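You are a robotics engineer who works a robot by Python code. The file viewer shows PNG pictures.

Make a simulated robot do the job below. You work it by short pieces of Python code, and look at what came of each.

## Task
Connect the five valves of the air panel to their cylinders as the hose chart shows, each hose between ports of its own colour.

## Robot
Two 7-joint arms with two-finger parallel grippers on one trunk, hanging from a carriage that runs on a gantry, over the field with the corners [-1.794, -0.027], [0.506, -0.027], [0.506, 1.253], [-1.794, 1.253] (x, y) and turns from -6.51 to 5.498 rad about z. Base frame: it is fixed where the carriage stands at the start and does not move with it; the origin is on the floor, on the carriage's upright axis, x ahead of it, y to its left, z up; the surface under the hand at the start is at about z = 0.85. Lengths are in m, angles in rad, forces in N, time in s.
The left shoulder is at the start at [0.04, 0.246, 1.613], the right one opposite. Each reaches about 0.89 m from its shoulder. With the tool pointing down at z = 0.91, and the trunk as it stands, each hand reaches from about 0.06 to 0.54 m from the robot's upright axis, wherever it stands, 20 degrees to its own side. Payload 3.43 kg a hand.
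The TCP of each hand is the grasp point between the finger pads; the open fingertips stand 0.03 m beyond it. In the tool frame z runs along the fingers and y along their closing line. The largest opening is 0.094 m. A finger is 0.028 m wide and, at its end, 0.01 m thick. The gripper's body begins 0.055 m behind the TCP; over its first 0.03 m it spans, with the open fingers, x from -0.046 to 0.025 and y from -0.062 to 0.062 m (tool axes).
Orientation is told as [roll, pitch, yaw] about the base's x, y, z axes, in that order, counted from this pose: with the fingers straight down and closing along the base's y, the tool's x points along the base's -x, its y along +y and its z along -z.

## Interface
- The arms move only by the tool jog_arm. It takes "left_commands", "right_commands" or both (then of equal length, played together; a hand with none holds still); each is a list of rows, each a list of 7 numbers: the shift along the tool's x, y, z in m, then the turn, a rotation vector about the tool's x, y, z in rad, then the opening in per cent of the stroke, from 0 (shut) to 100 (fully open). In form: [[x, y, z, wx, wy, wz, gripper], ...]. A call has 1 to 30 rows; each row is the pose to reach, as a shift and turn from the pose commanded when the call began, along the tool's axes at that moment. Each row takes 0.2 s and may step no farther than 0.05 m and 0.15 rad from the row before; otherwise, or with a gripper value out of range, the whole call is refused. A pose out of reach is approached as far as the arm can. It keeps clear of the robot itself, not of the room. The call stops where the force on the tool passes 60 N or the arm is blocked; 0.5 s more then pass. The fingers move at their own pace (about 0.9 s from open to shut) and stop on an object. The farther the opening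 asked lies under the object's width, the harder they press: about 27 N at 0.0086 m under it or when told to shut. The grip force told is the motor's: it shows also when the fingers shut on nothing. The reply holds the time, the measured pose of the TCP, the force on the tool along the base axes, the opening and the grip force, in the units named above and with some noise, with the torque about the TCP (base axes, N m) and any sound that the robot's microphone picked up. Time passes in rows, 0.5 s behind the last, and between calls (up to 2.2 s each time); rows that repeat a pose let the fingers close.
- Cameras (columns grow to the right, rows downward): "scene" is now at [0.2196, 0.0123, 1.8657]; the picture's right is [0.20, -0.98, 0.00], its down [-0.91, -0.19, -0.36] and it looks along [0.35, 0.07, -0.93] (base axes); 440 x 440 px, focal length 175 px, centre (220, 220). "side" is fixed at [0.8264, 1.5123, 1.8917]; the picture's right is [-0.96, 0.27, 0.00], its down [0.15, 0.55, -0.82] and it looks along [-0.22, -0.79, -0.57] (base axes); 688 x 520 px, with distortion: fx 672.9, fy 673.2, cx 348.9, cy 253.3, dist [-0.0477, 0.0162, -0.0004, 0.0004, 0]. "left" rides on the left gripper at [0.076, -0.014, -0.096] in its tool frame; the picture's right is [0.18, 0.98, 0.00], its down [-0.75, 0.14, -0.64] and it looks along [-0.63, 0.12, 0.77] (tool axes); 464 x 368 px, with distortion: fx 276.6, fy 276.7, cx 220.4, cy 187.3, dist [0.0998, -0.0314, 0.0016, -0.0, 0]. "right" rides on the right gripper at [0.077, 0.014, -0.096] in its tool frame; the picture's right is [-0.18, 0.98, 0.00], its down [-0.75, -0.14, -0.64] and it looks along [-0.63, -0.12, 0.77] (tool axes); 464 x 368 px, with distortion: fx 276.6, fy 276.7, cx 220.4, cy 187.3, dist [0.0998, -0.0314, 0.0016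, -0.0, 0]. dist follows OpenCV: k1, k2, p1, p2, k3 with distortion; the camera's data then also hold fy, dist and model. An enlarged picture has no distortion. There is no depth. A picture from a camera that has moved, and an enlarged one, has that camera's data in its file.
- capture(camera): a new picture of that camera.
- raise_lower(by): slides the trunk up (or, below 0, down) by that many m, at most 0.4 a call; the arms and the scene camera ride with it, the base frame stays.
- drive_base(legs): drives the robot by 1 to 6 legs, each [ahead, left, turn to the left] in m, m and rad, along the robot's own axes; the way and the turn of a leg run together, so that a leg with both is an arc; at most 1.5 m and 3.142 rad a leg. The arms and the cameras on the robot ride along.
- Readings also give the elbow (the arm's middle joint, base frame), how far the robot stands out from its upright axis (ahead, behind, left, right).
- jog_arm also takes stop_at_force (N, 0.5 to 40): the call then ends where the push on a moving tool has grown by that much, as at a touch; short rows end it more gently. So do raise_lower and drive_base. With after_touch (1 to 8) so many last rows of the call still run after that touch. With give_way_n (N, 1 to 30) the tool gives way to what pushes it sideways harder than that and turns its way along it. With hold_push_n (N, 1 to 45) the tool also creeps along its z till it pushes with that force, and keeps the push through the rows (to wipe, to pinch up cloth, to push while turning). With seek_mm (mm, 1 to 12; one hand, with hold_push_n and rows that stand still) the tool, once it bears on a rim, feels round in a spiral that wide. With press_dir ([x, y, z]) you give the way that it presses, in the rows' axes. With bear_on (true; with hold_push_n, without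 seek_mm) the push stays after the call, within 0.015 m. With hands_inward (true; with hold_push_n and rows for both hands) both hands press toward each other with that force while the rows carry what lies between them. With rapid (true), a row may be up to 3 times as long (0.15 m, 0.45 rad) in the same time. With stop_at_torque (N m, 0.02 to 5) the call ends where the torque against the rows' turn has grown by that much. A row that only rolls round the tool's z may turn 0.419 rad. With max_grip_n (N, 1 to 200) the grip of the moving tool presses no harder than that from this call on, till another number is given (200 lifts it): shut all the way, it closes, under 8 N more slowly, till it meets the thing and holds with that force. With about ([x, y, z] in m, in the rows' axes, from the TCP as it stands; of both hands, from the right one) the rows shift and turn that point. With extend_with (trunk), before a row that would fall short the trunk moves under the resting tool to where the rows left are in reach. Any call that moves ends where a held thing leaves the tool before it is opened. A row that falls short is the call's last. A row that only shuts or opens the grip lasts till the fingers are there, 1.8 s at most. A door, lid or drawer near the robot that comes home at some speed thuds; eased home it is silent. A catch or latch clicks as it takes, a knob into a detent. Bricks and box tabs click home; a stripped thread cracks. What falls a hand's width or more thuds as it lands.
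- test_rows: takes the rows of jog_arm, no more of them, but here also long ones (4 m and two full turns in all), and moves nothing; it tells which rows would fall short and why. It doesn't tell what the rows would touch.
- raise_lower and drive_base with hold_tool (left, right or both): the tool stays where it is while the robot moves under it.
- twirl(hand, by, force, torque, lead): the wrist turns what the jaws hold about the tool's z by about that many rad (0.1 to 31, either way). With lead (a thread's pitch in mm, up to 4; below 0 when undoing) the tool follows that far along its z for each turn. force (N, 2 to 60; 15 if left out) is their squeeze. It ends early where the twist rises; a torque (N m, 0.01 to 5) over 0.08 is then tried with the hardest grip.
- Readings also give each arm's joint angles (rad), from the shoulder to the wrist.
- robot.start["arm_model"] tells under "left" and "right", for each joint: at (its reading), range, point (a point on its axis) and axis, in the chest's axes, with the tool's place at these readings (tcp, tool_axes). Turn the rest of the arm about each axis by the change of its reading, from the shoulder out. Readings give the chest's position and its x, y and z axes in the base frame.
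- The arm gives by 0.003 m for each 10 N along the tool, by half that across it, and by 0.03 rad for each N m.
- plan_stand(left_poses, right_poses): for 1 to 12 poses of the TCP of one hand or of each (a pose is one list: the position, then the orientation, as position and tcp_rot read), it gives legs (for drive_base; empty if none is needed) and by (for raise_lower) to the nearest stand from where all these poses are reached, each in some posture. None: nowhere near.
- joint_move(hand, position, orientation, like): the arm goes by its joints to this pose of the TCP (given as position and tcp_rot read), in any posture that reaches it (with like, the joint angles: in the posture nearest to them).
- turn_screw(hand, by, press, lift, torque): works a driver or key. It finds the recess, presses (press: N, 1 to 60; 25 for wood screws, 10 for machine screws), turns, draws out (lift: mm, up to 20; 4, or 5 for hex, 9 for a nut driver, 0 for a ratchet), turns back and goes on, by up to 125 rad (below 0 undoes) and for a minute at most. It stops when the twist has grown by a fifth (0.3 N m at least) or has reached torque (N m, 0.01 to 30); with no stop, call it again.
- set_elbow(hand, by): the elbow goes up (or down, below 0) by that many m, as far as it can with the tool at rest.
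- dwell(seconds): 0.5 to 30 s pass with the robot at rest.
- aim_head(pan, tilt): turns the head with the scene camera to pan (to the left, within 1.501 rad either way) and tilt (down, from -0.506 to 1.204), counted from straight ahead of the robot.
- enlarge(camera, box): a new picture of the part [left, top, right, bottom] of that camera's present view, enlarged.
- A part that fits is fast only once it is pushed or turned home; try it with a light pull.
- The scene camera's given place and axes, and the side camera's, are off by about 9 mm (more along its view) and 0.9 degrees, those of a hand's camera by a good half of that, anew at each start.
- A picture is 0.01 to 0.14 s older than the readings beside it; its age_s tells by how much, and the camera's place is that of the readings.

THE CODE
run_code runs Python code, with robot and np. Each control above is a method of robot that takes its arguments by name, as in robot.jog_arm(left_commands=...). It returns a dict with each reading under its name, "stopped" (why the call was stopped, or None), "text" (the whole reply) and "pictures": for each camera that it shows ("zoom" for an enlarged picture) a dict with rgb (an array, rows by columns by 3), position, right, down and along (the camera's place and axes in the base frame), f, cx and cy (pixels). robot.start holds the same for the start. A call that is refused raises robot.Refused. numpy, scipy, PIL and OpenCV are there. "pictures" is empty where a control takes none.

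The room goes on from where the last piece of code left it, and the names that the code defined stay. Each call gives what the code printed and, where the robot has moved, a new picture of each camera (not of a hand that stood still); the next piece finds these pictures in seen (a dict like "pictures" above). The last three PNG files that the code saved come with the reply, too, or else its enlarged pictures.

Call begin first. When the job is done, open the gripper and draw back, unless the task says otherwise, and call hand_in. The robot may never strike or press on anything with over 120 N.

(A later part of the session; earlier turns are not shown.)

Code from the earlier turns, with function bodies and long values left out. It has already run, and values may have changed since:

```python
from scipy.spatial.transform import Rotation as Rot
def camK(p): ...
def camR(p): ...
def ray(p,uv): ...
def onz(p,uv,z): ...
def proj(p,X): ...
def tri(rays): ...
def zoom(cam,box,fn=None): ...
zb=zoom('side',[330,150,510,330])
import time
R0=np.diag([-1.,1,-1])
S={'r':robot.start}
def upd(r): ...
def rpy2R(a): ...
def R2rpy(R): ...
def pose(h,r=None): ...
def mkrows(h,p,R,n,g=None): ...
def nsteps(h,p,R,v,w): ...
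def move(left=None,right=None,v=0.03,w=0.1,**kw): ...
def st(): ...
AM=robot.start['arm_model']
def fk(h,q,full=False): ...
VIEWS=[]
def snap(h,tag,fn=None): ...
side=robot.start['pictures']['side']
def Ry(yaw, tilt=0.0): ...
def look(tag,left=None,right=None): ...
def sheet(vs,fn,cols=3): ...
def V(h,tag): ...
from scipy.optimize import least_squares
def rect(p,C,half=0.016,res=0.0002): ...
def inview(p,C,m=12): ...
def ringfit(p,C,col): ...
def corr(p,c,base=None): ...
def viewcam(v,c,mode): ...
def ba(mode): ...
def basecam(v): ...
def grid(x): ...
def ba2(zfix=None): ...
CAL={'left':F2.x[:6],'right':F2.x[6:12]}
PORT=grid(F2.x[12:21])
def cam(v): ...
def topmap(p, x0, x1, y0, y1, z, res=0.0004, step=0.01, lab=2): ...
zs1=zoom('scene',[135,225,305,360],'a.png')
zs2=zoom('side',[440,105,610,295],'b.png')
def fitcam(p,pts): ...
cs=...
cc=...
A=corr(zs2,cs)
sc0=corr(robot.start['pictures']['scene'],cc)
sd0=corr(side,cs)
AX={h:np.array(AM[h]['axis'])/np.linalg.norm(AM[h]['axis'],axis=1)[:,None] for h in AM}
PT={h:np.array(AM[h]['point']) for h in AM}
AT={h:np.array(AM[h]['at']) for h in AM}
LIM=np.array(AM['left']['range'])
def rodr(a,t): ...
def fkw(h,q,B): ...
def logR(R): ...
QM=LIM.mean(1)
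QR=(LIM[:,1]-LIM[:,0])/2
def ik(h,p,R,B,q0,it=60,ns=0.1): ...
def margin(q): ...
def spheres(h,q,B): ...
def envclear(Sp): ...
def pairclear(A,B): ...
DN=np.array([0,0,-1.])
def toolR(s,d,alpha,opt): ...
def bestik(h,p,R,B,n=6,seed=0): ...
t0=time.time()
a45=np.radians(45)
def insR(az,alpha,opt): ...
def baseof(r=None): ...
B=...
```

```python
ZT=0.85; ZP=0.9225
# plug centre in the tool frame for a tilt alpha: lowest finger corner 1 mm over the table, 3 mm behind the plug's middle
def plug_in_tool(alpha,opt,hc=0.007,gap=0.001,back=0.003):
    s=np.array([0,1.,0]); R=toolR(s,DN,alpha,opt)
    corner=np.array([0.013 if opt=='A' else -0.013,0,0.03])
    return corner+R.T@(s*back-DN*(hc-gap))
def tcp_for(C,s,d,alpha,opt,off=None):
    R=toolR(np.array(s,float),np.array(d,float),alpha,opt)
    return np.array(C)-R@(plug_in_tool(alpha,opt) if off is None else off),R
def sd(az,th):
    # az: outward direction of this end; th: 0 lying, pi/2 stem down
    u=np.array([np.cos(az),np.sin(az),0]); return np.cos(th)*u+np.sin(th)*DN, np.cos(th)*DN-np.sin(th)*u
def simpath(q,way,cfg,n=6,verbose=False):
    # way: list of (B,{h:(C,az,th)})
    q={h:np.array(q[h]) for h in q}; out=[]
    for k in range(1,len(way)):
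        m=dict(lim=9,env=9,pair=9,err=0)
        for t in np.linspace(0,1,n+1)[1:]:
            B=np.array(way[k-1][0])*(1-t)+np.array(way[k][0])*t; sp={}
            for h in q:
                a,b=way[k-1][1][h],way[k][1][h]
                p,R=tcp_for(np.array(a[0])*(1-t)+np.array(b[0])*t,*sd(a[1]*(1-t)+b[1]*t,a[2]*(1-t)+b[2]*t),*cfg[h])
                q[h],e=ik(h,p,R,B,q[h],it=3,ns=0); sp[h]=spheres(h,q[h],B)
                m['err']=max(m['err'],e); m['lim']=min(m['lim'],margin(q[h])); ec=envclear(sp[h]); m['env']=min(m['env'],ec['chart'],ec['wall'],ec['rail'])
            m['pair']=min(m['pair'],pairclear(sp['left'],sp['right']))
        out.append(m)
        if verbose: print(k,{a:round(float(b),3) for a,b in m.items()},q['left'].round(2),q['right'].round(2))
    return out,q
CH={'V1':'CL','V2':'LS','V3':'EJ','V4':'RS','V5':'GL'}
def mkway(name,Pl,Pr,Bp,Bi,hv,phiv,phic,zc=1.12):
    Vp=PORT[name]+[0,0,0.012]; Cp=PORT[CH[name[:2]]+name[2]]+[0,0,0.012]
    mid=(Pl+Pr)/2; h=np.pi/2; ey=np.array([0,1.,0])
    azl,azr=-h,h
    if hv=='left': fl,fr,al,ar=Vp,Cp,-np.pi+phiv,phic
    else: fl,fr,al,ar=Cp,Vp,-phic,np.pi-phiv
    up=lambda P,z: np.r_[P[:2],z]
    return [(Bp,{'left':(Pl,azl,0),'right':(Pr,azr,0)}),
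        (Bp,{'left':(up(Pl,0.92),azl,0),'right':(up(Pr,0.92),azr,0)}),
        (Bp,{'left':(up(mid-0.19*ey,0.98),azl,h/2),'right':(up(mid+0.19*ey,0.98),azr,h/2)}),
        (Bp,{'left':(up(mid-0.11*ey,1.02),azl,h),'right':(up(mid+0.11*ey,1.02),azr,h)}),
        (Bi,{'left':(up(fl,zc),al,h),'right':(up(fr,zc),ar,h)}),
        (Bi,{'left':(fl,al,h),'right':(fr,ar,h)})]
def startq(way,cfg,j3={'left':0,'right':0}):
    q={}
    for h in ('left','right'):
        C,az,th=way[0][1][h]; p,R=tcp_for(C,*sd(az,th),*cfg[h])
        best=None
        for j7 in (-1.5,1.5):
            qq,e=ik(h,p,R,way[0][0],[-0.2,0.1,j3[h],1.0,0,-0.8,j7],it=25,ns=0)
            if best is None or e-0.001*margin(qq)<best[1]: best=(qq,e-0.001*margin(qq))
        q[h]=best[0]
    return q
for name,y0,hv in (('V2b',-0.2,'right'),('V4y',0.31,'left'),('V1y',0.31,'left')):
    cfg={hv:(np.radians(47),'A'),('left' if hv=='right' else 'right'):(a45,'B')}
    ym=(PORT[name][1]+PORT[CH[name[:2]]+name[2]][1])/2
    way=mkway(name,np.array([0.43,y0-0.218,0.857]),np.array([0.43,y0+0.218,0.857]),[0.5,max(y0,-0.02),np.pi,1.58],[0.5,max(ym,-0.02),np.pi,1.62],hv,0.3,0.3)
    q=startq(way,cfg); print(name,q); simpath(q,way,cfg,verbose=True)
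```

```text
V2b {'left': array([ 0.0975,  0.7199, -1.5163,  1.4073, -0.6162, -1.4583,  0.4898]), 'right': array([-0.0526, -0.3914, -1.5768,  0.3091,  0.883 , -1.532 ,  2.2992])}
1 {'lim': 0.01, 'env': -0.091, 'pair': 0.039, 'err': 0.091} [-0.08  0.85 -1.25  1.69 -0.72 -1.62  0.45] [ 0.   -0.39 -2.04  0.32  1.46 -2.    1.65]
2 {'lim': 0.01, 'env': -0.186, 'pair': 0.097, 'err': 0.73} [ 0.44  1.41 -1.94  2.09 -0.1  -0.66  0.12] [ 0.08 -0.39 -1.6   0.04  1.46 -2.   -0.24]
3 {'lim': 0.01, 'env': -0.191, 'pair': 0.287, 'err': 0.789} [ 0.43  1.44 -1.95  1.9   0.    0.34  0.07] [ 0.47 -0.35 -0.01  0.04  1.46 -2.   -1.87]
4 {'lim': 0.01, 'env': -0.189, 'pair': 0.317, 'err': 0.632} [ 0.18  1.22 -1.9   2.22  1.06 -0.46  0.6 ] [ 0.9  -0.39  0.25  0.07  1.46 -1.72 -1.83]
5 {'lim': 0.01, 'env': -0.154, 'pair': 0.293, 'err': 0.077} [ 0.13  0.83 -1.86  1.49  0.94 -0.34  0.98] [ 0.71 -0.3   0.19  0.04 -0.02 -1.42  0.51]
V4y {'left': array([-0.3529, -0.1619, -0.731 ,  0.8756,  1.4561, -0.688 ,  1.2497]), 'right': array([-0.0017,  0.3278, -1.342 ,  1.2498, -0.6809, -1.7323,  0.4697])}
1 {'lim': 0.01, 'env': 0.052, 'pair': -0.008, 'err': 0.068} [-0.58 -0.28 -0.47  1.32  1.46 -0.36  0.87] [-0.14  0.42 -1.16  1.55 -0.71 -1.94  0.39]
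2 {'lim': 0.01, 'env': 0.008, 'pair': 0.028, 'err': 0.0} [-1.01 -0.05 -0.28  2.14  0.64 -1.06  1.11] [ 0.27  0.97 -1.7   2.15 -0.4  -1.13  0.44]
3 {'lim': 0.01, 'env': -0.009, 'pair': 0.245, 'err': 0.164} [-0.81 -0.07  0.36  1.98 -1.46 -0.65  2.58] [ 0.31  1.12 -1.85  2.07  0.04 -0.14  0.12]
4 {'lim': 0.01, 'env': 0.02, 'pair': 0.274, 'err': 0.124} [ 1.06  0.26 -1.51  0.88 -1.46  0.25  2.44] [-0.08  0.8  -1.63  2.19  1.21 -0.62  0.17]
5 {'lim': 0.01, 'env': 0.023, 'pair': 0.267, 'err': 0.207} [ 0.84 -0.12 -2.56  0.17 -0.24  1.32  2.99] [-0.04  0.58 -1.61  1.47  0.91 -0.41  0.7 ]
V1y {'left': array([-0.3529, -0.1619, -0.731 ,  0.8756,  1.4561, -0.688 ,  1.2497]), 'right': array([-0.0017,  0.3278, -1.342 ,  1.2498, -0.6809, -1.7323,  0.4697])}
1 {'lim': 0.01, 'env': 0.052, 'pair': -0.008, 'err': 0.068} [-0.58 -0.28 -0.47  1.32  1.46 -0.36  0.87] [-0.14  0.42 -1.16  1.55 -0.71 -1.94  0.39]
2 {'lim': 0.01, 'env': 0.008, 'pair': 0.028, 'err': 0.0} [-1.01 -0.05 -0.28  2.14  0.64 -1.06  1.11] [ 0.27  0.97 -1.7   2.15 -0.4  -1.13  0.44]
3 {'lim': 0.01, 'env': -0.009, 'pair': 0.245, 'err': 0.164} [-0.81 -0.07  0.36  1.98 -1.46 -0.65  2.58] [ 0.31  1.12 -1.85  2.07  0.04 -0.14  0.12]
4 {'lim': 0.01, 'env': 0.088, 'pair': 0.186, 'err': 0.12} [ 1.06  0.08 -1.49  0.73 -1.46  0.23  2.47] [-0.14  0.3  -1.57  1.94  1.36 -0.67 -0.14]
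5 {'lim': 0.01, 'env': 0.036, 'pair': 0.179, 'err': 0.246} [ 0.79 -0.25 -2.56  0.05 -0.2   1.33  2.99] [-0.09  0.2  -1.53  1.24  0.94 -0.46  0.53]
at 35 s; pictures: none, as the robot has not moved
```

```python
import importlib.util,os,shutil
print(importlib.util.find_spec('numba'),os.cpu_count(),shutil.which('gcc'))
def brod(a,t):
    K=np.array([[0,-a[2],a[1]],[a[2],0,-a[0]],[-a[1],a[0],0]],float)
    return np.eye(3)+np.sin(t)[:,None,None]*K+(1-np.cos(t))[:,None,None]*(K@K)
def bfk(h,q,B):
    N=len(q); R=brod((0,0,1),B[:,2]); t=B[:,[0,1,3]]; pts=np.empty((N,7,3)); axs=np.empty((N,7,3))
    for i in range(7):
        pts[:,i]=R@PT[h][i]+t; axs[:,i]=R@AX[h][i]
        R=R@brod(AX[h][i],q[:,i]-AT[h][i]); t=pts[:,i]-R@PT[h][i]
    return R@np.array(AM[h]['tcp'])+t,R@R0,pts,axs
def blog(R):
    v=np.stack([R[:,2,1]-R[:,1,2],R[:,0,2]-R[:,2,0],R[:,1,0]-R[:,0,1]],1)/2; s=np.linalg.norm(v,axis=1); c=(np.trace(R,axis1=1,axis2=2)-1)/2
    return v*(np.arctan2(s,c)/np.maximum(s,1e-9))[:,None]
def bik(h,p,R,B,q,it,j3=None,clip=True):
    q=q.copy()
    for k in range(it+1):
        F=bfk(h,q,B); P,Rc,pts,axs=F; e=np.c_[p-P,0.3*blog(R@Rc.transpose(0,2,1))]
        if k==it: break
        Jt=np.concatenate([np.cross(axs,P[:,None]-pts),0.3*axs],2)
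        dq=(Jt@np.linalg.solve(Jt.transpose(0,2,1)@Jt+1e-4*np.eye(6),e[...,None]))[...,0]
        dq*=np.minimum(1,0.4/np.maximum(np.abs(dq).max(1),1e-9))[:,None]
        q=q+dq
        if clip: q=np.clip(q,LIM[:,0],LIM[:,1])
    return q,np.linalg.norm(e,axis=1),F
def HS(h):
    sy=-0.014 if h=='left' else 0.014
    return np.array([(0,0,-0.135,0.04),(0,0.018,-0.095,0.03),(0,-0.018,-0.095,0.03),(-0.03,0,-0.075,0.018),(-0.03,0,-0.105,0.018),(0,0.025,-0.065,0.022),(0,-0.025,-0.065,0.022),(0.083,sy,-0.105,0.02),(0.055,sy,-0.125,0.015),(0,0,-0.03,0.025)])
def bsph(h,F):
    P,R,pts,axs=F; c=[];r=[]
    for t in (0.33,0.66,1): c.append(pts[:,1]*(1-t)+pts[:,3]*t); r.append(0.06)
    for t in (0.25,0.45,0.65,0.85): c.append(pts[:,3]*(1-t)+pts[:,4]*t); r.append(0.042)
    for s in (-1,1): c+= [pts[:,4]+s*0.015*axs[:,4],pts[:,5]+s*0.015*axs[:,5]]; r+=[0.04,0.04]
    hs=HS(h)
    return np.concatenate([np.stack(c,1),P[:,None]+(R@hs[:,:3].T).transpose(0,2,1)],1),np.r_[r,hs[:,3]]
def benv(c,r):
    a=np.array([0.0525,0.845]);d=np.array([-0.1415,0.269]);l=np.linalg.norm(d);d=d/l
    xz=c[...,[0,2]]; t=np.clip((xz-a)@d,0,l); dd=xz-a-t[...,None]*d
    ch=np.sqrt((dd**2).sum(-1)+(c[...,1]-np.clip(c[...,1],-0.105,0.322))**2)-r
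    wl=c[...,1]+0.47-r
    rl=np.linalg.norm(c-np.clip(c,[-2,0.605,0.9],[0.72,0.70,1.09]),axis=-1)-r
    bk=np.linalg.norm(c-np.clip(c,[-2,-0.5,0.],[-0.1,0.6,1.115]),axis=-1)-r
    return np.minimum(np.minimum(ch,bk),np.minimum(wl,rl)-0.02).min(1)
def bpair(A,B): return (np.linalg.norm(A[0][:,:,None]-B[0][:,None],axis=-1)-A[1][:,None]-B[1][None]).min((1,2))
def bmar(q): return np.minimum(q-LIM[:,0],LIM[:,1]-q).min(1)
def btcp(C,az,th,alpha,opt):
    u=np.stack([np.cos(az),np.sin(az),0*az],1); th=np.broadcast_to(th,az.shape)[:,None]
    s=np.cos(th)*u+np.sin(th)*DN; d=np.cos(th)*DN-np.sin(th)*u
    z=np.cos(alpha)*d+np.sin(alpha)*s; x=(np.cos(alpha)*s-np.sin(alpha)*d)*(-1 if opt=='A' else 1)
    R=np.stack([x,np.cross(z,x),z],2)
    return C-R@plug_in_tool(alpha,opt),R
rg=np.random.default_rng(0); N=12000
# valve arm alone: where may the base stand, relative to a port in the middle of the chart
t0=time.time()
for phi in (-0.4,0,0.4):
    B=np.c_[rg.uniform(-0.3,0.506,N),rg.uniform(-0.4,0.6,N),rg.uniform(-np.pi,np.pi,N),rg.uniform(1.45,1.62,N)]
    p,R=btcp(np.array([0.1366,0.1,0.935]),np.full(N,np.pi+phi),np.pi/2,np.radians(47),'A')
    q0=np.clip(np.array([0,0.4,0,1.2,0,-0.8,0])+rg.normal(size=(N,7))*np.array([.3,.3,.9,.3,.5,.6,1.5]),LIM[:,0],LIM[:,1])
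    q,e,F=bik('right',p,R,B,q0,16); en=benv(*bsph('right',F)); ok=(e<0.002)&(bmar(q)>0.3)&(en>0.012)
    print('phi',phi,ok.sum(),en[ok].max())
    for k in range(12):
        m=ok&(np.floor((B[:,2]+np.pi)/(np.pi/6))==k)
        if m.sum(): i=np.where(m)[0][bmar(q[m]).argmax()]; print('  hd',k*30-165,m.sum(),B[m,:2].mean(0).round(2),B[i].round(2),q[i].round(2),en[i].round(3))
print(time.time()-t0)
```

```text
None 2 None
phi -0.4 162 0.02324494679103612
  hd -165 3 [ 0.18 -0.21] [ 0.02 -0.35 -2.83  1.61] [-0.59 -0.09  1.29  1.14 -0.85 -1.47  0.11] 0.02
  hd -135 5 [0.26 0.07] [ 0.39  0.4  -2.26  1.49] [ 1.04  0.5  -1.85  1.39 -0.56  0.29 -2.6 ] 0.016
  hd -105 3 [0.43 0.17] [ 0.5   0.26 -1.77  1.59] [ 0.64  1.12 -2.06  1.42  0.15  0.46 -2.65] 0.021
  hd -75 8 [0.43 0.55] [ 0.46  0.46 -1.27  1.54] [ 0.21  1.35 -1.59  1.54  0.33  0.37 -2.35] 0.017
  hd -45 5 [0.42 0.5 ] [ 0.46  0.48 -1.03  1.52] [-0.26  1.42 -1.4   1.55  0.7   0.33 -2.18] 0.015
  hd -15 3 [-0.05  0.34] [-0.26  0.24 -0.08  1.53] [ 0.97  0.22 -2.1   1.55 -1.02 -1.32  0.17] 0.021
  hd 15 9 [-0.24  0.24] [-0.25  0.1   0.39  1.62] [ 0.61  0.2  -1.81  1.16 -0.72 -1.42 -0.  ] 0.018
  hd 45 9 [-0.27  0.11] [-0.29  0.54  1.    1.58] [-0.31  1.03 -1.85  1.34  0.86 -1.05 -0.4 ] 0.013
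  hd 75 29 [-0.16  0.39] [-0.19  0.42  1.51  1.61] [-0.35  0.59 -1.83  1.31  0.08 -1.42  0.66] 0.019
  hd 105 37 [-0.2   0.29] [-0.24  0.49  1.64  1.53] [-0.49  0.59 -1.99  1.34  0.27 -1.42  0.81] 0.017
  hd 135 41 [-0.12  0.15] [-0.2  -0.4   2.44  1.62] [-0.26  0.49  0.35  0.98 -0.75 -1.48 -0.01] 0.018
  hd 165 10 [-0.11 -0.05] [-0.24 -0.39  3.13  1.58] [-0.76  0.06  1.22  1.01 -0.52 -1.25 -0.45] 0.013
phi 0 6 0.012581486728897619
  hd 45 2 [-0.24  0.04] [-0.2  -0.1   0.81  1.59] [ 0.6   0.13 -1.67  1.13 -0.86 -1.49  0.03] 0.012
  hd 75 1 [-0.1   0.42] [-0.1   0.42  1.5   1.59] [-0.37  0.22 -2.24  1.01  0.76 -1.68 -0.  ] 0.013
  hd 105 2 [-0.24  0.18] [-0.28 -0.15  1.8   1.55] [-0.41  0.77 -0.45  1.77 -0.68 -1.63 -0.01] 0.012
  hd 135 1 [-0.26 -0.  ] [-0.26 -0.    2.23  1.5 ] [-0.76  0.98 -1.06  2.02  0.45 -1.59  0.03] 0.012
phi 0.4 165 0.023264486705667407
  hd -165 12 [ 0.08 -0.19] [ 0.21 -0.4  -2.66  1.59] [-0.72  0.03  0.8   1.45 -0.64 -1.51 -0.11] 0.02
  hd -135 4 [ 0.43 -0.34] [ 0.45 -0.26 -2.36  1.57] [ 0.61  1.19 -2.04  1.4  -0.8   0.27  2.1 ] 0.013
  hd -105 7 [ 0.46 -0.23] [ 0.46 -0.36 -1.92  1.59] [-0.47  0.06  1.48  0.91  0.41 -1.48 -1.2 ] 0.012
  hd -75 3 [ 0.45 -0.  ] [ 0.47 -0.2  -1.36  1.6 ] [-0.67 -0.05  1.75  0.62 -0.96 -1.29  0.2 ] 0.015
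  hd -45 2 [0.36 0.45] [ 0.41  0.44 -0.74  1.46] [-0.58  1.58 -1.34  1.69  0.68  0.58 -2.66] 0.012
  hd -15 4 [0.28 0.49] [ 0.3   0.3  -0.37  1.62] [-0.6   0.78 -1.42  1.24  0.87  0.33 -2.66] 0.012
  hd 15 4 [-0.24  0.08] [-0.2  -0.06  0.49  1.51] [ 0.87  0.24 -2.09  1.66 -0.14 -1.44 -0.86] 0.016
  hd 45 24 [-0.18 -0.18] [-0.29 -0.15  0.71  1.56] [ 0.74  0.32 -1.83  1.32  0.04 -1.21 -1.12] 0.013
  hd 75 28 [-0.18 -0.24] [-0.3  -0.22  1.57  1.59] [ 0.29  0.87 -1.41  1.52  0.07 -1.33 -0.71] 0.018
  hd 105 32 [-0.19 -0.19] [-0.17 -0.34  1.58  1.6 ] [ 0.61  0.43 -1.44  1.09 -0.76 -1.32 -0.07] 0.019
  hd 135 26 [-0.17 -0.16] [-0.24 -0.27  2.11  1.61] [-0.43  0.76 -0.71  1.51  0.6  -1.3  -1.06] 0.014
  hd 165 19 [-0.07 -0.15] [-0.25 -0.13  2.65  1.6 ] [-0.65  0.79 -1.11  1.57 -0.02 -1.31  0.47] 0.012
3.3564977645874023
at 35 s; pictures: none, as the robot has not moved
```

```python
HH=('left','right')
def brot_interp(Ra,Rb,t):
    w=blog(Rb@Ra.transpose(0,2,1)); return Rot.from_rotvec(w*t).as_matrix()@Ra
def B2T(B): return brod((0,0,1),B[:,2]),B[:,[0,1,3]]
def evalplan(X,job,detail=False):
    N=len(X); Bp=X[:,0:4]; Bi=X[:,4:8]; cfg=job['cfg']; hv=job['hv']; hc=[h for h in HH if h!=hv][0]
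    q={'left':X[:,8:15],'right':X[:,15:22]}; azI={hv:X[:,22],hc:X[:,23]}
    name=job['name']; fin={hv:PORT[name]+[0,0,0.012],hc:PORT[CH[name[:2]]+name[2]]+[0,0,0.012]}
    lim=np.full(N,9.);env=lim.copy();pair=lim.copy();err=np.zeros(N);rate=np.zeros(N); log=[]
    def step(T,B,it=2,first=False,tag=''):
        nonlocal lim,env,pair,err,rate
        sp={}
        for h in HH:
            qn,e,F=bik(h,*T[h],B,q[h],it)
            if not first: rate=np.maximum(rate,np.abs(qn-q[h]).max(1))
            q[h]=qn; sp[h]=bsph(h,F); err=np.maximum(err,e); lim=np.minimum(lim,bmar(qn)); env=np.minimum(env,benv(*sp[h]))
        pc=bpair(sp['left'],sp['right']); pair=np.minimum(pair,pc)
        if detail: log.append((tag,{h:q[h][0].copy() for h in HH},{h:(T[h][0][0],T[h][1][0]) for h in HH},B[0].copy(),min(benv(*sp[h])[0] for h in HH),pc[0]))
    P=job['P']; mid=(P['left']+P['right'])/2; u={h:(P[h]-mid)/np.linalg.norm(P[h]-mid) for h in HH}
    az0={h:np.full(N,np.arctan2(u[h][1],u[h][0])) for h in HH}
    step({h:btcp(P[h],az0[h],0.,*cfg[h]) for h in HH},Bp,it=12,first=True,tag='pick')
    q0={h:q[h].copy() for h in HH}
    # lift, then arch; the arch's middle may shift
    hl=np.linalg.norm(P['left']-mid)
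    for t in np.linspace(0,1,9):
        T={}
        for h in HH:
            C=mid+u[h]*(hl-(hl-0.11)*t**1.6)+np.c_[X[:,24]*t,X[:,25]*t,0.05+X[:,26]*t]
            T[h]=btcp(C,az0[h],t*np.pi/2,*cfg[h])
        step(T,Bp,tag='arch')
    # ride to the insertion stand
    Rp,tp=B2T(Bp);Ri,ti=B2T(Bi); M=Ri@Rp.transpose(0,2,1)
    Ta={h:((M@(T[h][0]-tp)[...,None])[...,0]+ti,M@T[h][1]) for h in HH}
    Tb={h:btcp(fin[h]+[0,0,0.08],azI[h],np.pi/2,*cfg[h]) for h in HH}
    e0=env.copy()
    for t in np.linspace(0,1,6)[1:]:
        step({h:(Ta[h][0]*(1-t)+Tb[h][0]*t,brot_interp(Ta[h][1],Tb[h][1],t)) for h in HH},Bi,tag='morph')
        if t<1: env=e0.copy()
    for dz in (0.04,0):
        step({h:btcp(fin[h]+[0,0,dz],azI[h],np.pi/2,*cfg[h]) for h in HH},Bi,tag='ins')
    m=np.stack([lim/0.3,env/0.04,pair/0.04,(0.65-rate)/0.3],1)
    sc=-np.log(np.exp(-4*np.minimum(m,3)).sum(1))/4-60*np.maximum(err-0.002,0)
    for h in HH: sc-=0.15*(np.angle(np.exp(1j*(azI[h]-job['nat'][h]))))**2
    if detail: return log,dict(lim=lim[0],env=env[0],pair=pair[0],err=err[0],rate=rate[0],sc=sc[0])
    X=X.copy(); X[:,8:15]=q0['left'];X[:,15:22]=q0['right']
    return sc,X
def cem(job,mu,sg,lo,hi,N=400,G_=22,seed=0):
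    rg=np.random.default_rng(seed); X=np.clip(mu+sg*rg.normal(size=(N*2,len(mu))),lo,hi); keep=None
    for g in range(G_):
        sc,X=evalplan(X,job)
        if keep is not None: sc=np.r_[sc,keep[0]];X=np.r_[X,keep[1]]
        i=np.argsort(-sc)[:40]; keep=(sc[i],X[i]); E=X[i]
        a=rg.integers(0,40,(3,N)); a[0]=np.minimum(a[0],rg.integers(0,40,N))
        X=np.clip(E[a[0]]+0.6*(E[a[1]]-E[a[2]])+0.25*sg*0.9**g*rg.normal(size=(N,len(mu))),lo,hi)
    return keep[1][0]
def mkjob(name,xh,front,lean,optc,hv=None,P=None,phir=(0.75,1.3)):
    y0=0.312 if name[2]=='y' else -0.2
    a,b=(np.array([xh,y0+0.217,0.857]),np.array([xh,y0-0.217,0.857])) if P is None else P
    Vp=PORT[name];Cp=PORT[CH[name[:2]]+name[2]]; ch=np.arctan2(*(Cp-Vp)[[1,0]])
    if hv is None: hv='right' if (lean<0)!=front else 'left'
    hc=[h for h in HH if h!=hv][0]
    job=dict(name=name,hv=hv,cfg={hv:(np.radians(47),'A'),hc:(a45,optc)},P={'left':a,'right':b},nat={hv:ch+np.pi,hc:ch})
    hd=ch+(-np.pi/2 if hv=='right' else np.pi/2); m=(Vp+Cp)/2
    seeds=[]
    for h in HH: seeds+=[0,0.1,-0.8,1.3,0,-1,1.0 if job['cfg'][h][1]=='A' else -1.0]
    azv=np.pi-lean*np.array(phir)
    mu=np.r_[xh-0.3,y0,0,1.5,m[0]-0.3*np.cos(hd),m[1]-0.3*np.sin(hd),hd,1.55,seeds,azv.mean(),ch,0,0,0.1]
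    sg=np.r_[.1,.06,.3,.08,.1,.1,.4,.06,[.3,.3,.8,.3,.5,.5,.8]*2,.2,.4,.04,.04,.04]
    lo=np.r_[-1,-0.02,-7,1.3,-1,-0.02,-7,1.35,LIM[:,0],LIM[:,0],azv.min(),-1.0,-0.15,-0.15,0.04]
    hi=np.r_[.5,1.2,7,1.61,.5,1.2,7,1.61,LIM[:,1],LIM[:,1],azv.max(),1.0,0.15,0.15,0.2]
    return job,mu,sg,lo,hi
def show(x,job,full=False):
    log,m=evalplan(x[None],job,True); print(job['name'],job['hv'],[job['cfg'][h][1] for h in HH],{k:round(float(v),3) for k,v in m.items()},'Bp',x[:4].round(2),'Bi',x[4:8].round(2),'az',x[22:24].round(2),x[24:].round(2))
    for l in (log if full else [log[0],log[-1]]): print('   ',l[0],l[1]['left'].round(2),l[1]['right'].round(2),round(l[4],3),round(l[5],3))
t0=time.time()
for front in (False,True):
    for optc in 'AB':
        a=mkjob('V4y',0.39,front,-1,optc); x=cem(*a); show(x,a[0]); print(time.time()-t0)
```

```text
V4y right ['A', 'A'] {'lim': 0.201, 'env': 0.058, 'pair': 0.039, 'err': 0.001, 'rate': 0.339, 'sc': 0.509} Bp [ 0.28  0.24 -0.39  1.61] Bi [ 0.45  0.25 -1.16  1.6 ] az [4.21 0.45] [-0.12 -0.14  0.04]
    pick [-0.3   0.39 -1.18  1.18  0.82 -1.46  2.44] [ 0.17 -0.07 -1.79  0.78  0.1  -1.61  2.8 ] 0.067 0.039
    ins [-0.76  0.24 -1.05  1.25  0.04 -0.01  2.38] [-0.4   1.   -0.71  1.39 -0.96  0.1   2.24] 0.063 0.298
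12.041121244430542
V4y right ['B', 'A'] {'lim': 0.225, 'env': 0.048, 'pair': 0.044, 'err': 0.001, 'rate': 0.302, 'sc': 0.604} Bp [ 0.4   0.23 -0.93  1.61] Bi [ 0.41  0.16 -1.48  1.57] az [4.23 0.6 ] [-0.15 -0.14  0.06]
    pick [-0.64  0.08 -0.89  0.97  0.59 -1.21 -0.13] [ 0.22 -0.04 -2.3   0.92  0.1  -1.61  2.77] 0.067 0.045
    ins [-0.67  0.08 -1.7   0.84  0.92  0.15  0.03] [ 0.19  1.05 -1.45  1.67 -0.9  -0.04  2.47] 0.05 0.314
23.58159303665161
V4y left ['A', 'A'] {'lim': 0.195, 'env': 0.066, 'pair': 0.04, 'err': 0.001, 'rate': 0.302, 'sc': 0.528} Bp [0.41 0.23 0.23 1.61] Bi [0.41 0.05 1.78 1.56] az [4.24 0.54] [ 0.15 -0.15  0.04]
    pick [ 0.15  0.37 -1.75  1.13 -0.77 -1.55 -2.47] [-0.13  0.07 -1.44  0.93 -0.22 -1.63 -2.77] 0.069 0.04
    ins [ 0.27  1.08 -2.1   1.78  0.88 -0.16 -2.43] [ 0.97  0.25 -2.05  1.16 -0.34  0.35 -2.54] 0.066 0.313
35.7638943195343
V4y left ['A', 'B'] {'lim': 0.274, 'env': 0.046, 'pair': 0.041, 'err': 0.001, 'rate': 0.292, 'sc': 0.677} Bp [ 0.3   0.37 -0.87  1.61] Bi [ 0.33 -0.01  2.14  1.56] az [4.34 0.67] [ 0.12 -0.08  0.1 ]
    pick [-0.35  0.17 -0.83  1.12 -0.27 -1.57 -2.67] [ 0.5  -0.08 -2.16  0.83 -0.75 -1.31  0.26] 0.069 0.042
    ins [ 0.17  0.83 -1.57  1.81  0.29 -0.35 -2.65] [ 0.49  0.78 -1.2   1.27 -0.82  0.29  0.05] 0.047 0.314
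46.509249448776245
at 35 s; pictures: none, as the robot has not moved
```

```python
def mkjob(name,xh,hv,lean,P=None,phir=(0.95,1.4),al=47):
    y0=0.312 if name[2]=='y' else -0.2
    a,b=(np.array([xh,y0+0.217,0.857]),np.array([xh,y0-0.217,0.857])) if P is None else P
    Vp=PORT[name];Cp=PORT[CH[name[:2]]+name[2]]; ch=np.arctan2(*(Cp-Vp)[[1,0]])
    hc=[h for h in HH if h!=hv][0]
    job=dict(name=name,hv=hv,cfg={hv:(np.radians(al),'B'),hc:(np.radians(al),'B')},P={'left':a,'right':b},nat={hv:ch+np.pi,hc:ch})
    hd=ch+(-np.pi/2 if hv=='right' else np.pi/2); m=(Vp+Cp)/2
    seeds=[0,0.1,-1.2,1.1,0,-1.3,0]*2
    azv=np.pi-lean*np.array(phir)
    mu=np.r_[xh-0.2,y0,0,1.55,m[0]-0.2*np.cos(hd),m[1]-0.2*np.sin(hd),hd,1.55,seeds,azv.mean(),ch,0,0,0.1]
    sg=np.r_[.12,.06,.4,.06,.12,.12,.5,.06,[.3,.3,.8,.3,.6,.5,.6]*2,.2,.4,.05,.05,.04]
    lo=np.r_[-1,-0.02,-7,1.3,-1,-0.02,-7,1.35,LIM[:,0],LIM[:,0],azv.min(),-1.0,-0.15,-0.15,0.04]
    hi=np.r_[.5,1.2,7,1.61,.5,1.2,7,1.61,LIM[:,1],LIM[:,1],azv.max(),1.0,0.15,0.15,0.2]
    return job,mu,sg,lo,hi
t0=time.time(); SOL={}
for name,hv,lean in (('V4y','right',-1),('V4y','left',-1),('V2b','right',1),('V2b','left',1)):
    a=mkjob(name,0.39,hv,lean); x=cem(*a); show(x,a[0]); SOL[name,hv]=(x,a); print(time.time()-t0)
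```

```text
V4y right ['B', 'B'] {'lim': 0.34, 'env': 0.056, 'pair': 0.042, 'err': 0.0, 'rate': 0.283, 'sc': 0.79} Bp [0.39 0.27 0.91 1.61] Bi [ 0.04  0.41 -0.19  1.61] az [4.38 0.61] [ 0.08 -0.15  0.05]
    pick [ 0.46  0.08 -2.2   1.05 -0.61 -1.48  0.22] [-0.42  0.   -0.99  0.96  0.48 -1.49 -0.03] 0.069 0.042
    ins [ 0.66  0.32 -1.6   1.03 -0.96  0.2  -0.23] [ 0.04  1.07 -1.39  1.55 -0.11  0.26  0.15] 0.056 0.312
8.656318426132202
V4y left ['B', 'B'] {'lim': 0.357, 'env': 0.058, 'pair': 0.043, 'err': 0.0, 'rate': 0.278, 'sc': 0.844} Bp [0.36 0.28 0.95 1.61] Bi [0.11 0.08 2.94 1.6 ] az [4.24 0.68] [ 0.04 -0.15  0.07]
    pick [ 0.44  0.03 -2.21  1.01 -0.45 -1.48  0.03] [-0.45  0.05 -0.93  1.03  0.41 -1.48  0.01] 0.069 0.044
    ins [-0.17  0.49 -1.31  1.59 -0.33 -0.38 -0.29] [-0.61  0.91 -1.48  1.16  0.94  0.46  0.58] 0.058 0.314
18.241769552230835
V2b right ['B', 'B'] {'lim': 0.222, 'env': 0.035, 'pair': 0.042, 'err': 0.001, 'rate': 0.345, 'sc': 0.522} Bp [ 0.33  0.03 -1.16  1.61] Bi [ 0.46  0.27 -2.62  1.59] az [ 2.07 -0.66] [0.07 0.15 0.05]
    pick [-0.15 -0.17 -0.65  0.82  0.09 -1.6   0.22] [ 0.68 -0.04 -2.32  0.72 -0.3  -1.01 -0.28] 0.046 0.042
    ins [ 0.61  0.88 -1.57  0.88 -0.28  0.68  0.51] [ 0.58  0.06 -1.13  0.7  -0.72  0.    0.07] 0.039 0.314
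28.498257875442505
V2b left ['B', 'B'] {'lim': 0.178, 'env': 0.03, 'pair': 0.042, 'err': 0.001, 'rate': 0.361, 'sc': 0.396} Bp [ 0.44 -0.02  0.98  1.61] Bi [ 0.16 -0.01  1.21  1.61] az [ 1.99 -0.55] [-0.1   0.15  0.07]
    pick [ 0.03 -0.2  -2.39  0.7  -0.21 -1.61 -0.02] [-0.67  0.05 -0.95  0.73  0.33 -1.03  0.25] 0.046 0.042
    ins [ 0.53  0.46 -2.13  1.58 -0.36 -0.14  0.01] [-0.27  0.75 -2.12  1.19  0.9   0.2   0.23] 0.032 0.311
38.56622362136841
at 35 s; pictures: none, as the robot has not moved
```

```python
def evalplan(X,job,detail=False):
    N=len(X); Bp=X[:,0:4]; Bi=X[:,4:8].copy(); cfg=job['cfg']; hv=job['hv']; hc=[h for h in HH if h!=hv][0]; zc=job.get('zc',1.08)
    q={'left':X[:,8:15],'right':X[:,15:22]}; azI={hv:X[:,22],hc:X[:,23]}
    name=job['name']; fin={hv:PORT[name]+[0,0,0.012],hc:PORT[CH[name[:2]]+name[2]]+[0,0,0.012]}
    lim=np.full(N,9.);env=lim.copy();pair=lim.copy();body=lim.copy();err=np.zeros(N);rate=np.zeros(N); log=[]
    def step(T,B,it=2,first=False,tag=''):
        nonlocal lim,env,pair,err,rate,body
        sp={}
        for h in HH:
            qn,e,F=bik(h,*T[h],B,q[h],it)
            if not first: rate=np.maximum(rate,np.abs(qn-q[h]).max(1))
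            q[h]=qn; sp[h]=bsph(h,F); err=np.maximum(err,e); lim=np.minimum(lim,bmar(qn)); env=np.minimum(env,benv(*sp[h]))
            loc=(sp[h][0][:,2:]-B[:,None,[0,1,3]])@brod((0,0,1),B[:,2])
            body=np.minimum(body,(np.linalg.norm(loc-np.clip(loc,[-0.1,-0.15,-0.13],[0.16,0.15,0.5]),axis=-1)-sp[h][1][2:]).min(1))
        pc=bpair(sp['left'],sp['right']); pair=np.minimum(pair,pc)
        if detail: log.append((tag,{h:q[h][0].copy() for h in HH},{h:(T[h][0][0],T[h][1][0]) for h in HH},B[0].copy(),min(benv(*sp[h])[0] for h in HH),pc[0]))
    P=job['P']; mid=(P['left']+P['right'])/2; u={h:(P[h]-mid)/np.linalg.norm(P[h]-mid) for h in HH}
    az0={h:np.full(N,np.arctan2(u[h][1],u[h][0])) for h in HH}
    step({h:btcp(P[h],az0[h],0.,*cfg[h]) for h in HH},Bp,it=12,first=True,tag='pick')
    q0={h:q[h].copy() for h in HH}
    hl=np.linalg.norm(P['left']-mid); Vc=np.linalg.norm(fin[hv]-fin[hc]); he=max(Vc/2,0.09)
    for t in np.linspace(0,1,9):
        step({h:btcp(mid+u[h]*(hl-(hl-he)*t**1.6)+[0,0,0.03+0.07*t],az0[h],t*np.pi/2,*cfg[h]) for h in HH},Bp,tag='arch')
    for t in (0.33,0.67,1):
        T={h:btcp(mid+u[h]*he+np.c_[X[:,24]*t*t,X[:,25]*t*t,np.full(N,0.1+(zc-0.957)*t)],az0[h],np.pi/2,*cfg[h]) for h in HH}
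        step(T,Bp,tag='lift')
    dz=np.maximum(Bi[:,3]-Bp[:,3],0); Bc=Bi.copy(); Bc[:,3]=Bp[:,3]+dz; Bs=Bp.copy(); Bs[:,3]=Bc[:,3]
    for t in np.linspace(0,1,6)[1:]:
        for h in HH:
            F=bfk(h,q[h],Bs*(1-t)+Bc*t); env=np.minimum(env,benv(*bsph(h,F))-0.02); T[h]=F[:2]
    Ta=dict(T)
    Tb={h:btcp(np.c_[np.tile(fin[h][:2],(N,1)),zc+dz],azI[h],np.pi/2,*cfg[h]) for h in HH}
    for t in np.linspace(0,1,5)[1:]:
        step({h:(Ta[h][0]*(1-t)+Tb[h][0]*t,brot_interp(Ta[h][1],Tb[h][1],t)) for h in HH},Bc,tag='morph')
    z1=np.maximum(zc+dz-(Bc[:,3]-Bi[:,3]),0.9)
    for t in (0.3,0.6,0.8,1):
        step({h:btcp(np.c_[np.tile(fin[h][:2],(N,1)),z1*(1-t)+t*fin[h][2]],azI[h],np.pi/2,*cfg[h]) for h in HH},Bi,tag='ins')
    m=np.stack([lim/0.3,env/0.04,pair/0.04,(0.7-rate)/0.3,body/0.04],1)
    sc=-np.log(np.exp(-4*np.clip(m,-20,3)).sum(1))/4-60*np.maximum(err-0.002,0)-10*np.maximum(1.0-z1,0)
    for h in HH: sc-=0.15*(np.angle(np.exp(1j*(azI[h]-job['nat'][h]))))**2
    if detail: return log,dict(lim=lim[0],env=env[0],pair=pair[0],body=body[0],err=err[0],rate=rate[0],sc=sc[0])
    X=X.copy(); X[:,8:15]=q0['left'];X[:,15:22]=q0['right']
    return sc,X
t0=time.time()
x0,a=SOL['V4y','right']; job,mu,sg,lo,hi=a; job['zc']=1.08
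x=cem(job,x0,sg*0.5,lo,hi,G_=30); show(x,job,True); print(time.time()-t0)
job2=dict(job,zc=1.17); x2=cem(job2,x,sg*0.5,lo,hi,G_=30); show(x2,job2)
```

```text
V4y right ['B', 'B'] {'lim': 0.407, 'env': -0.04, 'pair': 0.044, 'body': 0.146, 'err': 0.0, 'rate': 0.246, 'sc': -1.0} Bp [0.36 0.28 0.88 1.61] Bi [ 0.12  0.45 -0.04  1.58] az [4.17 1.  ] [ 0.09 -0.04  0.05]
    pick [ 0.43  0.05 -2.16  1.   -0.51 -1.49  0.09] [-0.43  0.06 -0.98  1.01  0.5  -1.49 -0.09] 0.069 0.044
    arch [ 0.45  0.13 -2.08  1.18 -0.57 -1.6   0.1 ] [-0.45  0.14 -1.05  1.18  0.56 -1.6  -0.1 ] 0.069 0.044
    arch [ 0.51  0.26 -2.02  1.38 -0.62 -1.47  0.08] [-0.52  0.26 -1.12  1.39  0.62 -1.47 -0.08] 0.044 0.104
    arch [ 0.56  0.36 -1.97  1.52 -0.67 -1.3   0.06] [-0.57  0.37 -1.17  1.53  0.66 -1.3  -0.06] 0.018 0.168
    arch [ 0.6   0.45 -1.91  1.61 -0.7  -1.1   0.03] [-0.61  0.46 -1.22  1.62  0.7  -1.1  -0.03] -0.004 0.234
    arch [ 0.63  0.52 -1.87  1.66 -0.74 -0.87 -0.  ] [-0.64  0.53 -1.27  1.66  0.73 -0.87  0.  ] -0.023 0.29
    arch [ 0.65  0.57 -1.82  1.66 -0.77 -0.64 -0.04] [-0.65  0.58 -1.31  1.66  0.76 -0.63  0.04] -0.037 0.311
    arch [ 0.66  0.6  -1.78  1.62 -0.8  -0.39 -0.09] [-0.66  0.61 -1.35  1.63  0.79 -0.39  0.09] -0.04 0.327
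    arch [ 0.65  0.6  -1.75  1.55 -0.83 -0.15 -0.14] [-0.66  0.61 -1.38  1.55  0.83 -0.14  0.14] -0.04 0.33
    arch [ 0.64  0.58 -1.74  1.44 -0.88  0.1  -0.2 ] [-0.65  0.58 -1.4   1.44  0.87  0.1   0.2 ] -0.04 0.316
    lift [ 0.68  0.62 -1.7   1.59 -0.92  0.05 -0.11] [-0.68  0.68 -1.42  1.62  0.91  0.06  0.14] -0.038 0.316
    lift [ 0.73  0.6  -1.66  1.7  -0.99  0.01  0.02] [-0.71  0.83 -1.44  1.81  0.94  0.04  0.11] -0.025 0.316
    lift [ 0.78  0.5  -1.61  1.74 -1.05 -0.    0.17] [-0.74  1.03 -1.44  1.97  0.97  0.06  0.14] 0.004 0.316
    morph [ 0.74  0.51 -1.6   1.77 -1.   -0.06  0.23] [-0.69  1.16 -1.44  2.01  0.89  0.08  0.17] 0.031 0.312
    morph [ 0.7   0.53 -1.58  1.8  -0.94 -0.11  0.28] [-0.63  1.27 -1.42  2.02  0.79  0.11  0.21] 0.037 0.311
    morph [ 0.66  0.54 -1.57  1.83 -0.88 -0.17  0.33] [-0.58  1.38 -1.4   2.02  0.69  0.17  0.24] 0.041 0.312
    morph [ 0.62  0.54 -1.56  1.86 -0.82 -0.24  0.38] [-0.53  1.46 -1.38  1.99  0.59  0.23  0.27] 0.045 0.316
    ins [ 0.59  0.52 -1.59  1.75 -0.77 -0.21  0.29] [-0.5   1.38 -1.36  1.89  0.55  0.25  0.29] 0.041 0.316
    ins [ 0.56  0.48 -1.61  1.64 -0.73 -0.17  0.22] [-0.47  1.29 -1.35  1.77  0.51  0.27  0.3 ] 0.028 0.316
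    ins [ 0.54  0.45 -1.62  1.56 -0.7  -0.14  0.17] [-0.45  1.23 -1.34  1.69  0.48  0.3   0.31] 0.01 0.316
    ins [ 0.53  0.42 -1.63  1.47 -0.67 -0.1   0.13] [-0.44  1.17 -1.33  1.61  0.46  0.32  0.31] -0.006 0.316
19.949127674102783
V4y right ['B', 'B'] {'lim': 0.368, 'env': -0.04, 'pair': 0.042, 'body': 0.087, 'err': 0.001, 'rate': 0.299, 'sc': -1.0} Bp [0.34 0.3  0.77 1.61] Bi [ 0.27  0.6  -0.4   1.54] az [4.17 1.  ] [ 0.11 -0.11  0.09]
    pick [ 0.37  0.02 -2.04  0.93 -0.57 -1.52  0.16] [-0.4   0.19 -1.03  1.11  0.34 -1.54 -0.01] 0.069 0.042
    ins [ 0.39  0.21 -1.77  1.56 -0.26 -0.49  0.38] [-0.5   1.37 -0.98  1.36 -0.04  0.79  0.05] -0.02 0.316
at 35 s; pictures: none, as the robot has not moved
```

```python
def evalplan(X,job,detail=False):
    N=len(X); Bp=X[:,0:4]; Bi=X[:,4:8].copy(); cfg=job['cfg']; hv=job['hv']; hc=[h for h in HH if h!=hv][0]; zc=job.get('zc',1.08)
    q={'left':X[:,8:15],'right':X[:,15:22]}; azI={hv:X[:,22],hc:X[:,23]}
    name=job['name']; fin={hv:PORT[name]+[0,0,0.012],hc:PORT[CH[name[:2]]+name[2]]+[0,0,0.012]}
    lim=np.full(N,9.);env=lim.copy();pair=lim.copy();body=lim.copy();err=np.zeros(N);rate=np.zeros(N); log=[]
    def step(T,B,it=2,first=False,tag=''):
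        nonlocal lim,env,pair,err,rate,body
        sp={}
        for h in HH:
            qn,e,F=bik(h,*T[h],B,q[h],it)
            if not first: rate=np.maximum(rate,np.abs(qn-q[h]).max(1))
            q[h]=qn; sp[h]=bsph(h,F); err=np.maximum(err,e); lim=np.minimum(lim,bmar(qn)); env=np.minimum(env,benv(*sp[h]))
            loc=(sp[h][0][:,2:]-B[:,None,[0,1,3]])@brod((0,0,1),B[:,2])
            body=np.minimum(body,(np.linalg.norm(loc-np.clip(loc,[-0.1,-0.15,-0.13],[0.16,0.15,0.5]),axis=-1)-sp[h][1][2:]).min(1))
        pc=bpair(sp['left'],sp['right']); pair=np.minimum(pair,pc)
        if detail: log.append((tag,{h:q[h][0].copy() for h in HH},{h:(T[h][0][0],T[h][1][0]) for h in HH},B[0].copy(),min(benv(*sp[h])[0] for h in HH),pc[0]))
    P=job['P']; mid=(P['left']+P['right'])/2; u={h:(P[h]-mid)/np.linalg.norm(P[h]-mid) for h in HH}
    az0={h:np.full(N,np.arctan2(u[h][1],u[h][0])) for h in HH}
    step({h:btcp(P[h],az0[h],0.,*cfg[h]) for h in HH},Bp,it=12,first=True,tag='pick')
    q0={h:q[h].copy() for h in HH}
    hl=np.linalg.norm(P['left']-mid); Vc=np.linalg.norm(fin[hv]-fin[hc]); he=max(Vc/2,0.09)
    sh=np.array([0,-np.sign(mid[1])*(0.125 if mid[1]>0 else 0.16),0])
    for t in np.linspace(0,1,9):
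        step({h:btcp(mid+sh*t+u[h]*(hl-(hl-he)*t**1.4)+[0,0,0.03+0.07*t],az0[h],t*np.pi/2,*cfg[h]) for h in HH},Bp,tag='arch')
    for t in (0.33,0.67,1):
        T={h:btcp(mid+sh+u[h]*he+np.c_[X[:,24]*t*t,X[:,25]*t*t,np.full(N,0.1+(zc-0.957)*t)],az0[h],np.pi/2,*cfg[h]) for h in HH}
        step(T,Bp,tag='lift')
    dz=np.maximum(Bi[:,3]-Bp[:,3],0); Bc=Bi.copy(); Bc[:,3]=Bp[:,3]+dz; Bs=Bp.copy(); Bs[:,3]=Bc[:,3]
    for t in np.linspace(0,1,6)[1:]:
        for h in HH:
            F=bfk(h,q[h],Bs*(1-t)+Bc*t); env=np.minimum(env,benv(*bsph(h,F))-0.02); T[h]=F[:2]
    Ta=dict(T)
    if detail: log.append(('ride',{h:q[h][0].copy() for h in HH},{h:(T[h][0][0],T[h][1][0]) for h in HH},Bc[0].copy(),env[0],0))
    Tb={h:btcp(np.c_[np.tile(fin[h][:2],(N,1)),zc+dz],azI[h],np.pi/2,*cfg[h]) for h in HH}
    for t in np.linspace(0,1,5)[1:]:
        step({h:(Ta[h][0]*(1-t)+Tb[h][0]*t,brot_interp(Ta[h][1],Tb[h][1],t)) for h in HH},Bc,tag='morph')
    z1=np.maximum(zc+dz-(Bc[:,3]-Bi[:,3]),0.9)
    for t in (0.3,0.6,0.8,1):
        step({h:btcp(np.c_[np.tile(fin[h][:2],(N,1)),z1*(1-t)+t*fin[h][2]],azI[h],np.pi/2,*cfg[h]) for h in HH},Bi,tag='ins')
    m=np.stack([lim/0.3,env/0.04,pair/0.035,(0.7-rate)/0.3,body/0.04],1)
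    sc=-np.log(np.exp(-4*np.clip(m,-20,3)).sum(1))/4-60*np.maximum(err-0.002,0)-10*np.maximum(1.0-z1,0)
    for h in HH: sc-=0.15*(np.angle(np.exp(1j*(azI[h]-job['nat'][h]))))**2
    if detail: return log,dict(lim=lim[0],env=env[0],pair=pair[0],body=body[0],err=err[0],rate=rate[0],sc=sc[0])
    X=X.copy(); X[:,8:15]=q0['left'];X[:,15:22]=q0['right']
    return sc,X
t0=time.time()
x0=x0.copy(); x0[24:26]=0
x=cem(job,x0,sg*0.5,lo,hi,G_=30); show(x,job,True); print(time.time()-t0)
job2=dict(job,zc=1.17); x2=cem(job2,x,sg*0.5,lo,hi,G_=30); show(x2,job2)
```

```text
V4y right ['B', 'B'] {'lim': 0.32, 'env': 0.043, 'pair': 0.043, 'body': 0.139, 'err': 0.0, 'rate': 0.281, 'sc': 0.803} Bp [0.36 0.19 0.89 1.61] Bi [0.12 0.22 0.32 1.61] az [4.28 0.79] [ 0.15 -0.02  0.04]
    pick [ 0.58  0.08 -2.25  0.99 -0.68 -1.31  0.27] [-0.28 -0.08 -0.96  0.88  0.52 -1.56 -0.14] 0.069 0.043
    arch [ 0.61  0.16 -2.15  1.16 -0.78 -1.42  0.3 ] [-0.31  0.   -1.05  1.07  0.59 -1.69 -0.15] 0.069 0.043
    arch [ 0.69  0.25 -2.13  1.35 -0.81 -1.28  0.3 ] [-0.4   0.15 -1.12  1.32  0.66 -1.57 -0.15] 0.061 0.098
    arch [ 0.76  0.32 -2.13  1.49 -0.8  -1.11  0.29] [-0.48  0.28 -1.16  1.5   0.71 -1.39 -0.13] 0.052 0.159
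    arch [ 0.82  0.38 -2.14  1.58 -0.75 -0.92  0.24] [-0.56  0.39 -1.19  1.62  0.72 -1.17 -0.1 ] 0.046 0.224
    arch [ 0.85  0.43 -2.13  1.64 -0.7  -0.73  0.19] [-0.63  0.48 -1.21  1.68  0.72 -0.91 -0.05] 0.043 0.283
    arch [ 0.86  0.47 -2.1   1.65 -0.67 -0.52  0.13] [-0.68  0.56 -1.24  1.68  0.73 -0.64  0.01] 0.045 0.304
    arch [ 0.85  0.5  -2.08  1.63 -0.66 -0.3   0.08] [-0.7   0.61 -1.28  1.64  0.76 -0.37  0.07] 0.052 0.322
    arch [ 0.83  0.5  -2.06  1.58 -0.65 -0.09  0.03] [-0.72  0.62 -1.31  1.54  0.8  -0.09  0.14] 0.058 0.326
    arch [ 0.79  0.48 -2.04  1.5  -0.65  0.14 -0.01] [-0.73  0.6  -1.33  1.4   0.86  0.19  0.23] 0.043 0.316
    lift [ 0.85  0.51 -2.    1.63 -0.7   0.09  0.07] [-0.76  0.71 -1.35  1.59  0.9   0.15  0.17] 0.074 0.316
    lift [ 0.92  0.45 -1.94  1.67 -0.78  0.09  0.19] [-0.78  0.91 -1.35  1.8   0.91  0.11  0.17] 0.091 0.316
    lift [ 1.    0.28 -1.86  1.59 -0.87  0.15  0.31] [-0.79  1.18 -1.32  1.98  0.93  0.11  0.28] 0.103 0.316
    ride [ 1.    0.28 -1.86  1.59 -0.87  0.15  0.31] [-0.79  1.18 -1.32  1.98  0.93  0.11  0.28] 0.043 0
    morph [ 1.03  0.36 -1.88  1.64 -0.89  0.19  0.24] [-0.77  1.11 -1.33  2.02  0.88  0.05  0.16] 0.073 0.316
    morph [ 1.06  0.45 -1.92  1.67 -0.91  0.23  0.15] [-0.74  1.03 -1.34  2.05  0.84 -0.02  0.05] 0.084 0.316
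    morph [ 1.09  0.52 -1.96  1.7  -0.94  0.27  0.05] [-0.72  0.94 -1.35  2.06  0.81 -0.08 -0.04] 0.098 0.315
    morph [ 1.13  0.59 -2.    1.71 -0.97  0.3  -0.05] [-0.69  0.84 -1.36  2.05  0.78 -0.15 -0.14] 0.063 0.315
    ins [ 1.06  0.52 -2.03  1.56 -0.93  0.32 -0.12] [-0.64  0.78 -1.34  1.91  0.73 -0.12 -0.05] 0.06 0.315
    ins [ 0.99  0.45 -2.06  1.39 -0.88  0.35 -0.19] [-0.6   0.72 -1.32  1.75  0.68 -0.07  0.03] 0.059 0.315
    ins [ 0.95  0.39 -2.09  1.27 -0.86  0.39 -0.23] [-0.57  0.67 -1.31  1.63  0.65 -0.03  0.07] 0.048 0.315
    ins [ 0.9   0.32 -2.11  1.12 -0.83  0.44 -0.28] [-0.54  0.61 -1.3   1.51  0.62  0.02  0.12] 0.043 0.315
21.4182231426239
V4y right ['B', 'B'] {'lim': 0.322, 'env': 0.043, 'pair': 0.041, 'body': 0.118, 'err': 0.0, 'rate': 0.298, 'sc': 0.787} Bp [0.37 0.2  0.85 1.61] Bi [0.14 0.32 0.41 1.57] az [4.29 0.76] [ 0.11 -0.04  0.08]
    pick [ 0.56  0.09 -2.24  1.   -0.76 -1.33  0.38] [-0.28 -0.08 -1.    0.87  0.48 -1.56 -0.1 ] 0.069 0.041
    ins [ 0.97  0.14 -2.19  1.33 -0.77  0.33 -0.02] [-0.63  0.78 -1.47  1.54  0.9   0.13  0.26] 0.044 0.314
at 35 s; pictures: none, as the robot has not moved
```

```python
PLAN=dict(x=x,job=job,log=evalplan(x[None],job,True)[0])
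def clear_now():
    B=baseof()[None]; sp={h:bsph(h,bfk(h,np.array([S['r'][h+'_joint angles']]),B)) for h in HH}
    return {h:round(float(benv(*sp[h])[0]),3) for h in HH},round(float(bpair(sp['left'],sp['right'])[0]),3)
def goto_base(Bt,nleg=1,check=True,minc=0.015,**kw):
    r=S['r']; b=np.array(r['robot x, y, heading']); Bt=np.array(Bt[:3],float)
    if check:
        z=baseof()[3]; e=9
        for t in np.linspace(0,1,12):
            Bq=np.r_[b*(1-t)+Bt*t,z][None]
            for h in HH: e=min(e,benv(*bsph(h,bfk(h,np.array([r[h+'_joint angles']]),Bq)))[0])
        print('ride clearance',round(e,3)); assert e>minc
    legs=[]
    for k in range(nleg):
        a=b+(Bt-b)*k/nleg; d=(Bt-b)/nleg; th=d[2]
        loc=rodr((0,0,1),a[2]).T[:2,:2]@d[:2]
        if abs(th)>1e-4:
            Vm=np.array([[np.sin(th),-(1-np.cos(th))],[1-np.cos(th),np.sin(th)]])/th; loc=np.linalg.solve(Vm,loc)
        legs.append([float(loc[0]),float(loc[1]),float(th)])
    r=upd(robot.drive_base(legs=legs,**kw)); print('base',r['robot x, y, heading'],'want',Bt.round(3)); return r
move(left=([0.2,0.27,1.25],R0),right=([0.2,-0.14,1.25],R0))
goto_base(x[:4],2); st(); print(clear_now())
```

```text
off left [ 0.0889  0.1781 -0.1156] 0.010988521192637565
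  off right [ 0.0488 -0.11   -0.1289] 0.009488933514881183
ride clearance 0.029
base [0.3522, 0.1857, 0.895] want [0.356 0.193 0.894]
left p [0.3155, 0.7562, 1.1343] rpy [-0.008, -0.003, 0.901] F [0.7, -0.5, 0.4] w 0.094 gf 0.2 q [0.033, 0.119, 0.176, 1.721, 0.532, -1.803, -0.695]
right p [0.8333, 0.2865, 1.1201] rpy [0.005, 0.001, 0.886] F [0.1, 0.2, 1.1] w 0.094 gf 0.0 q [-0.134, -0.026, 0.182, 1.895, 0.019, -1.761, -0.195]
base [0.3522, 0.1857, 0.895] chest [0.3531, 0.1859, 1.6136] t 40.8
({'left': 0.048, 'right': 0.288}, 0.387)
at 41 s; pictures: scene, right, left, side
```

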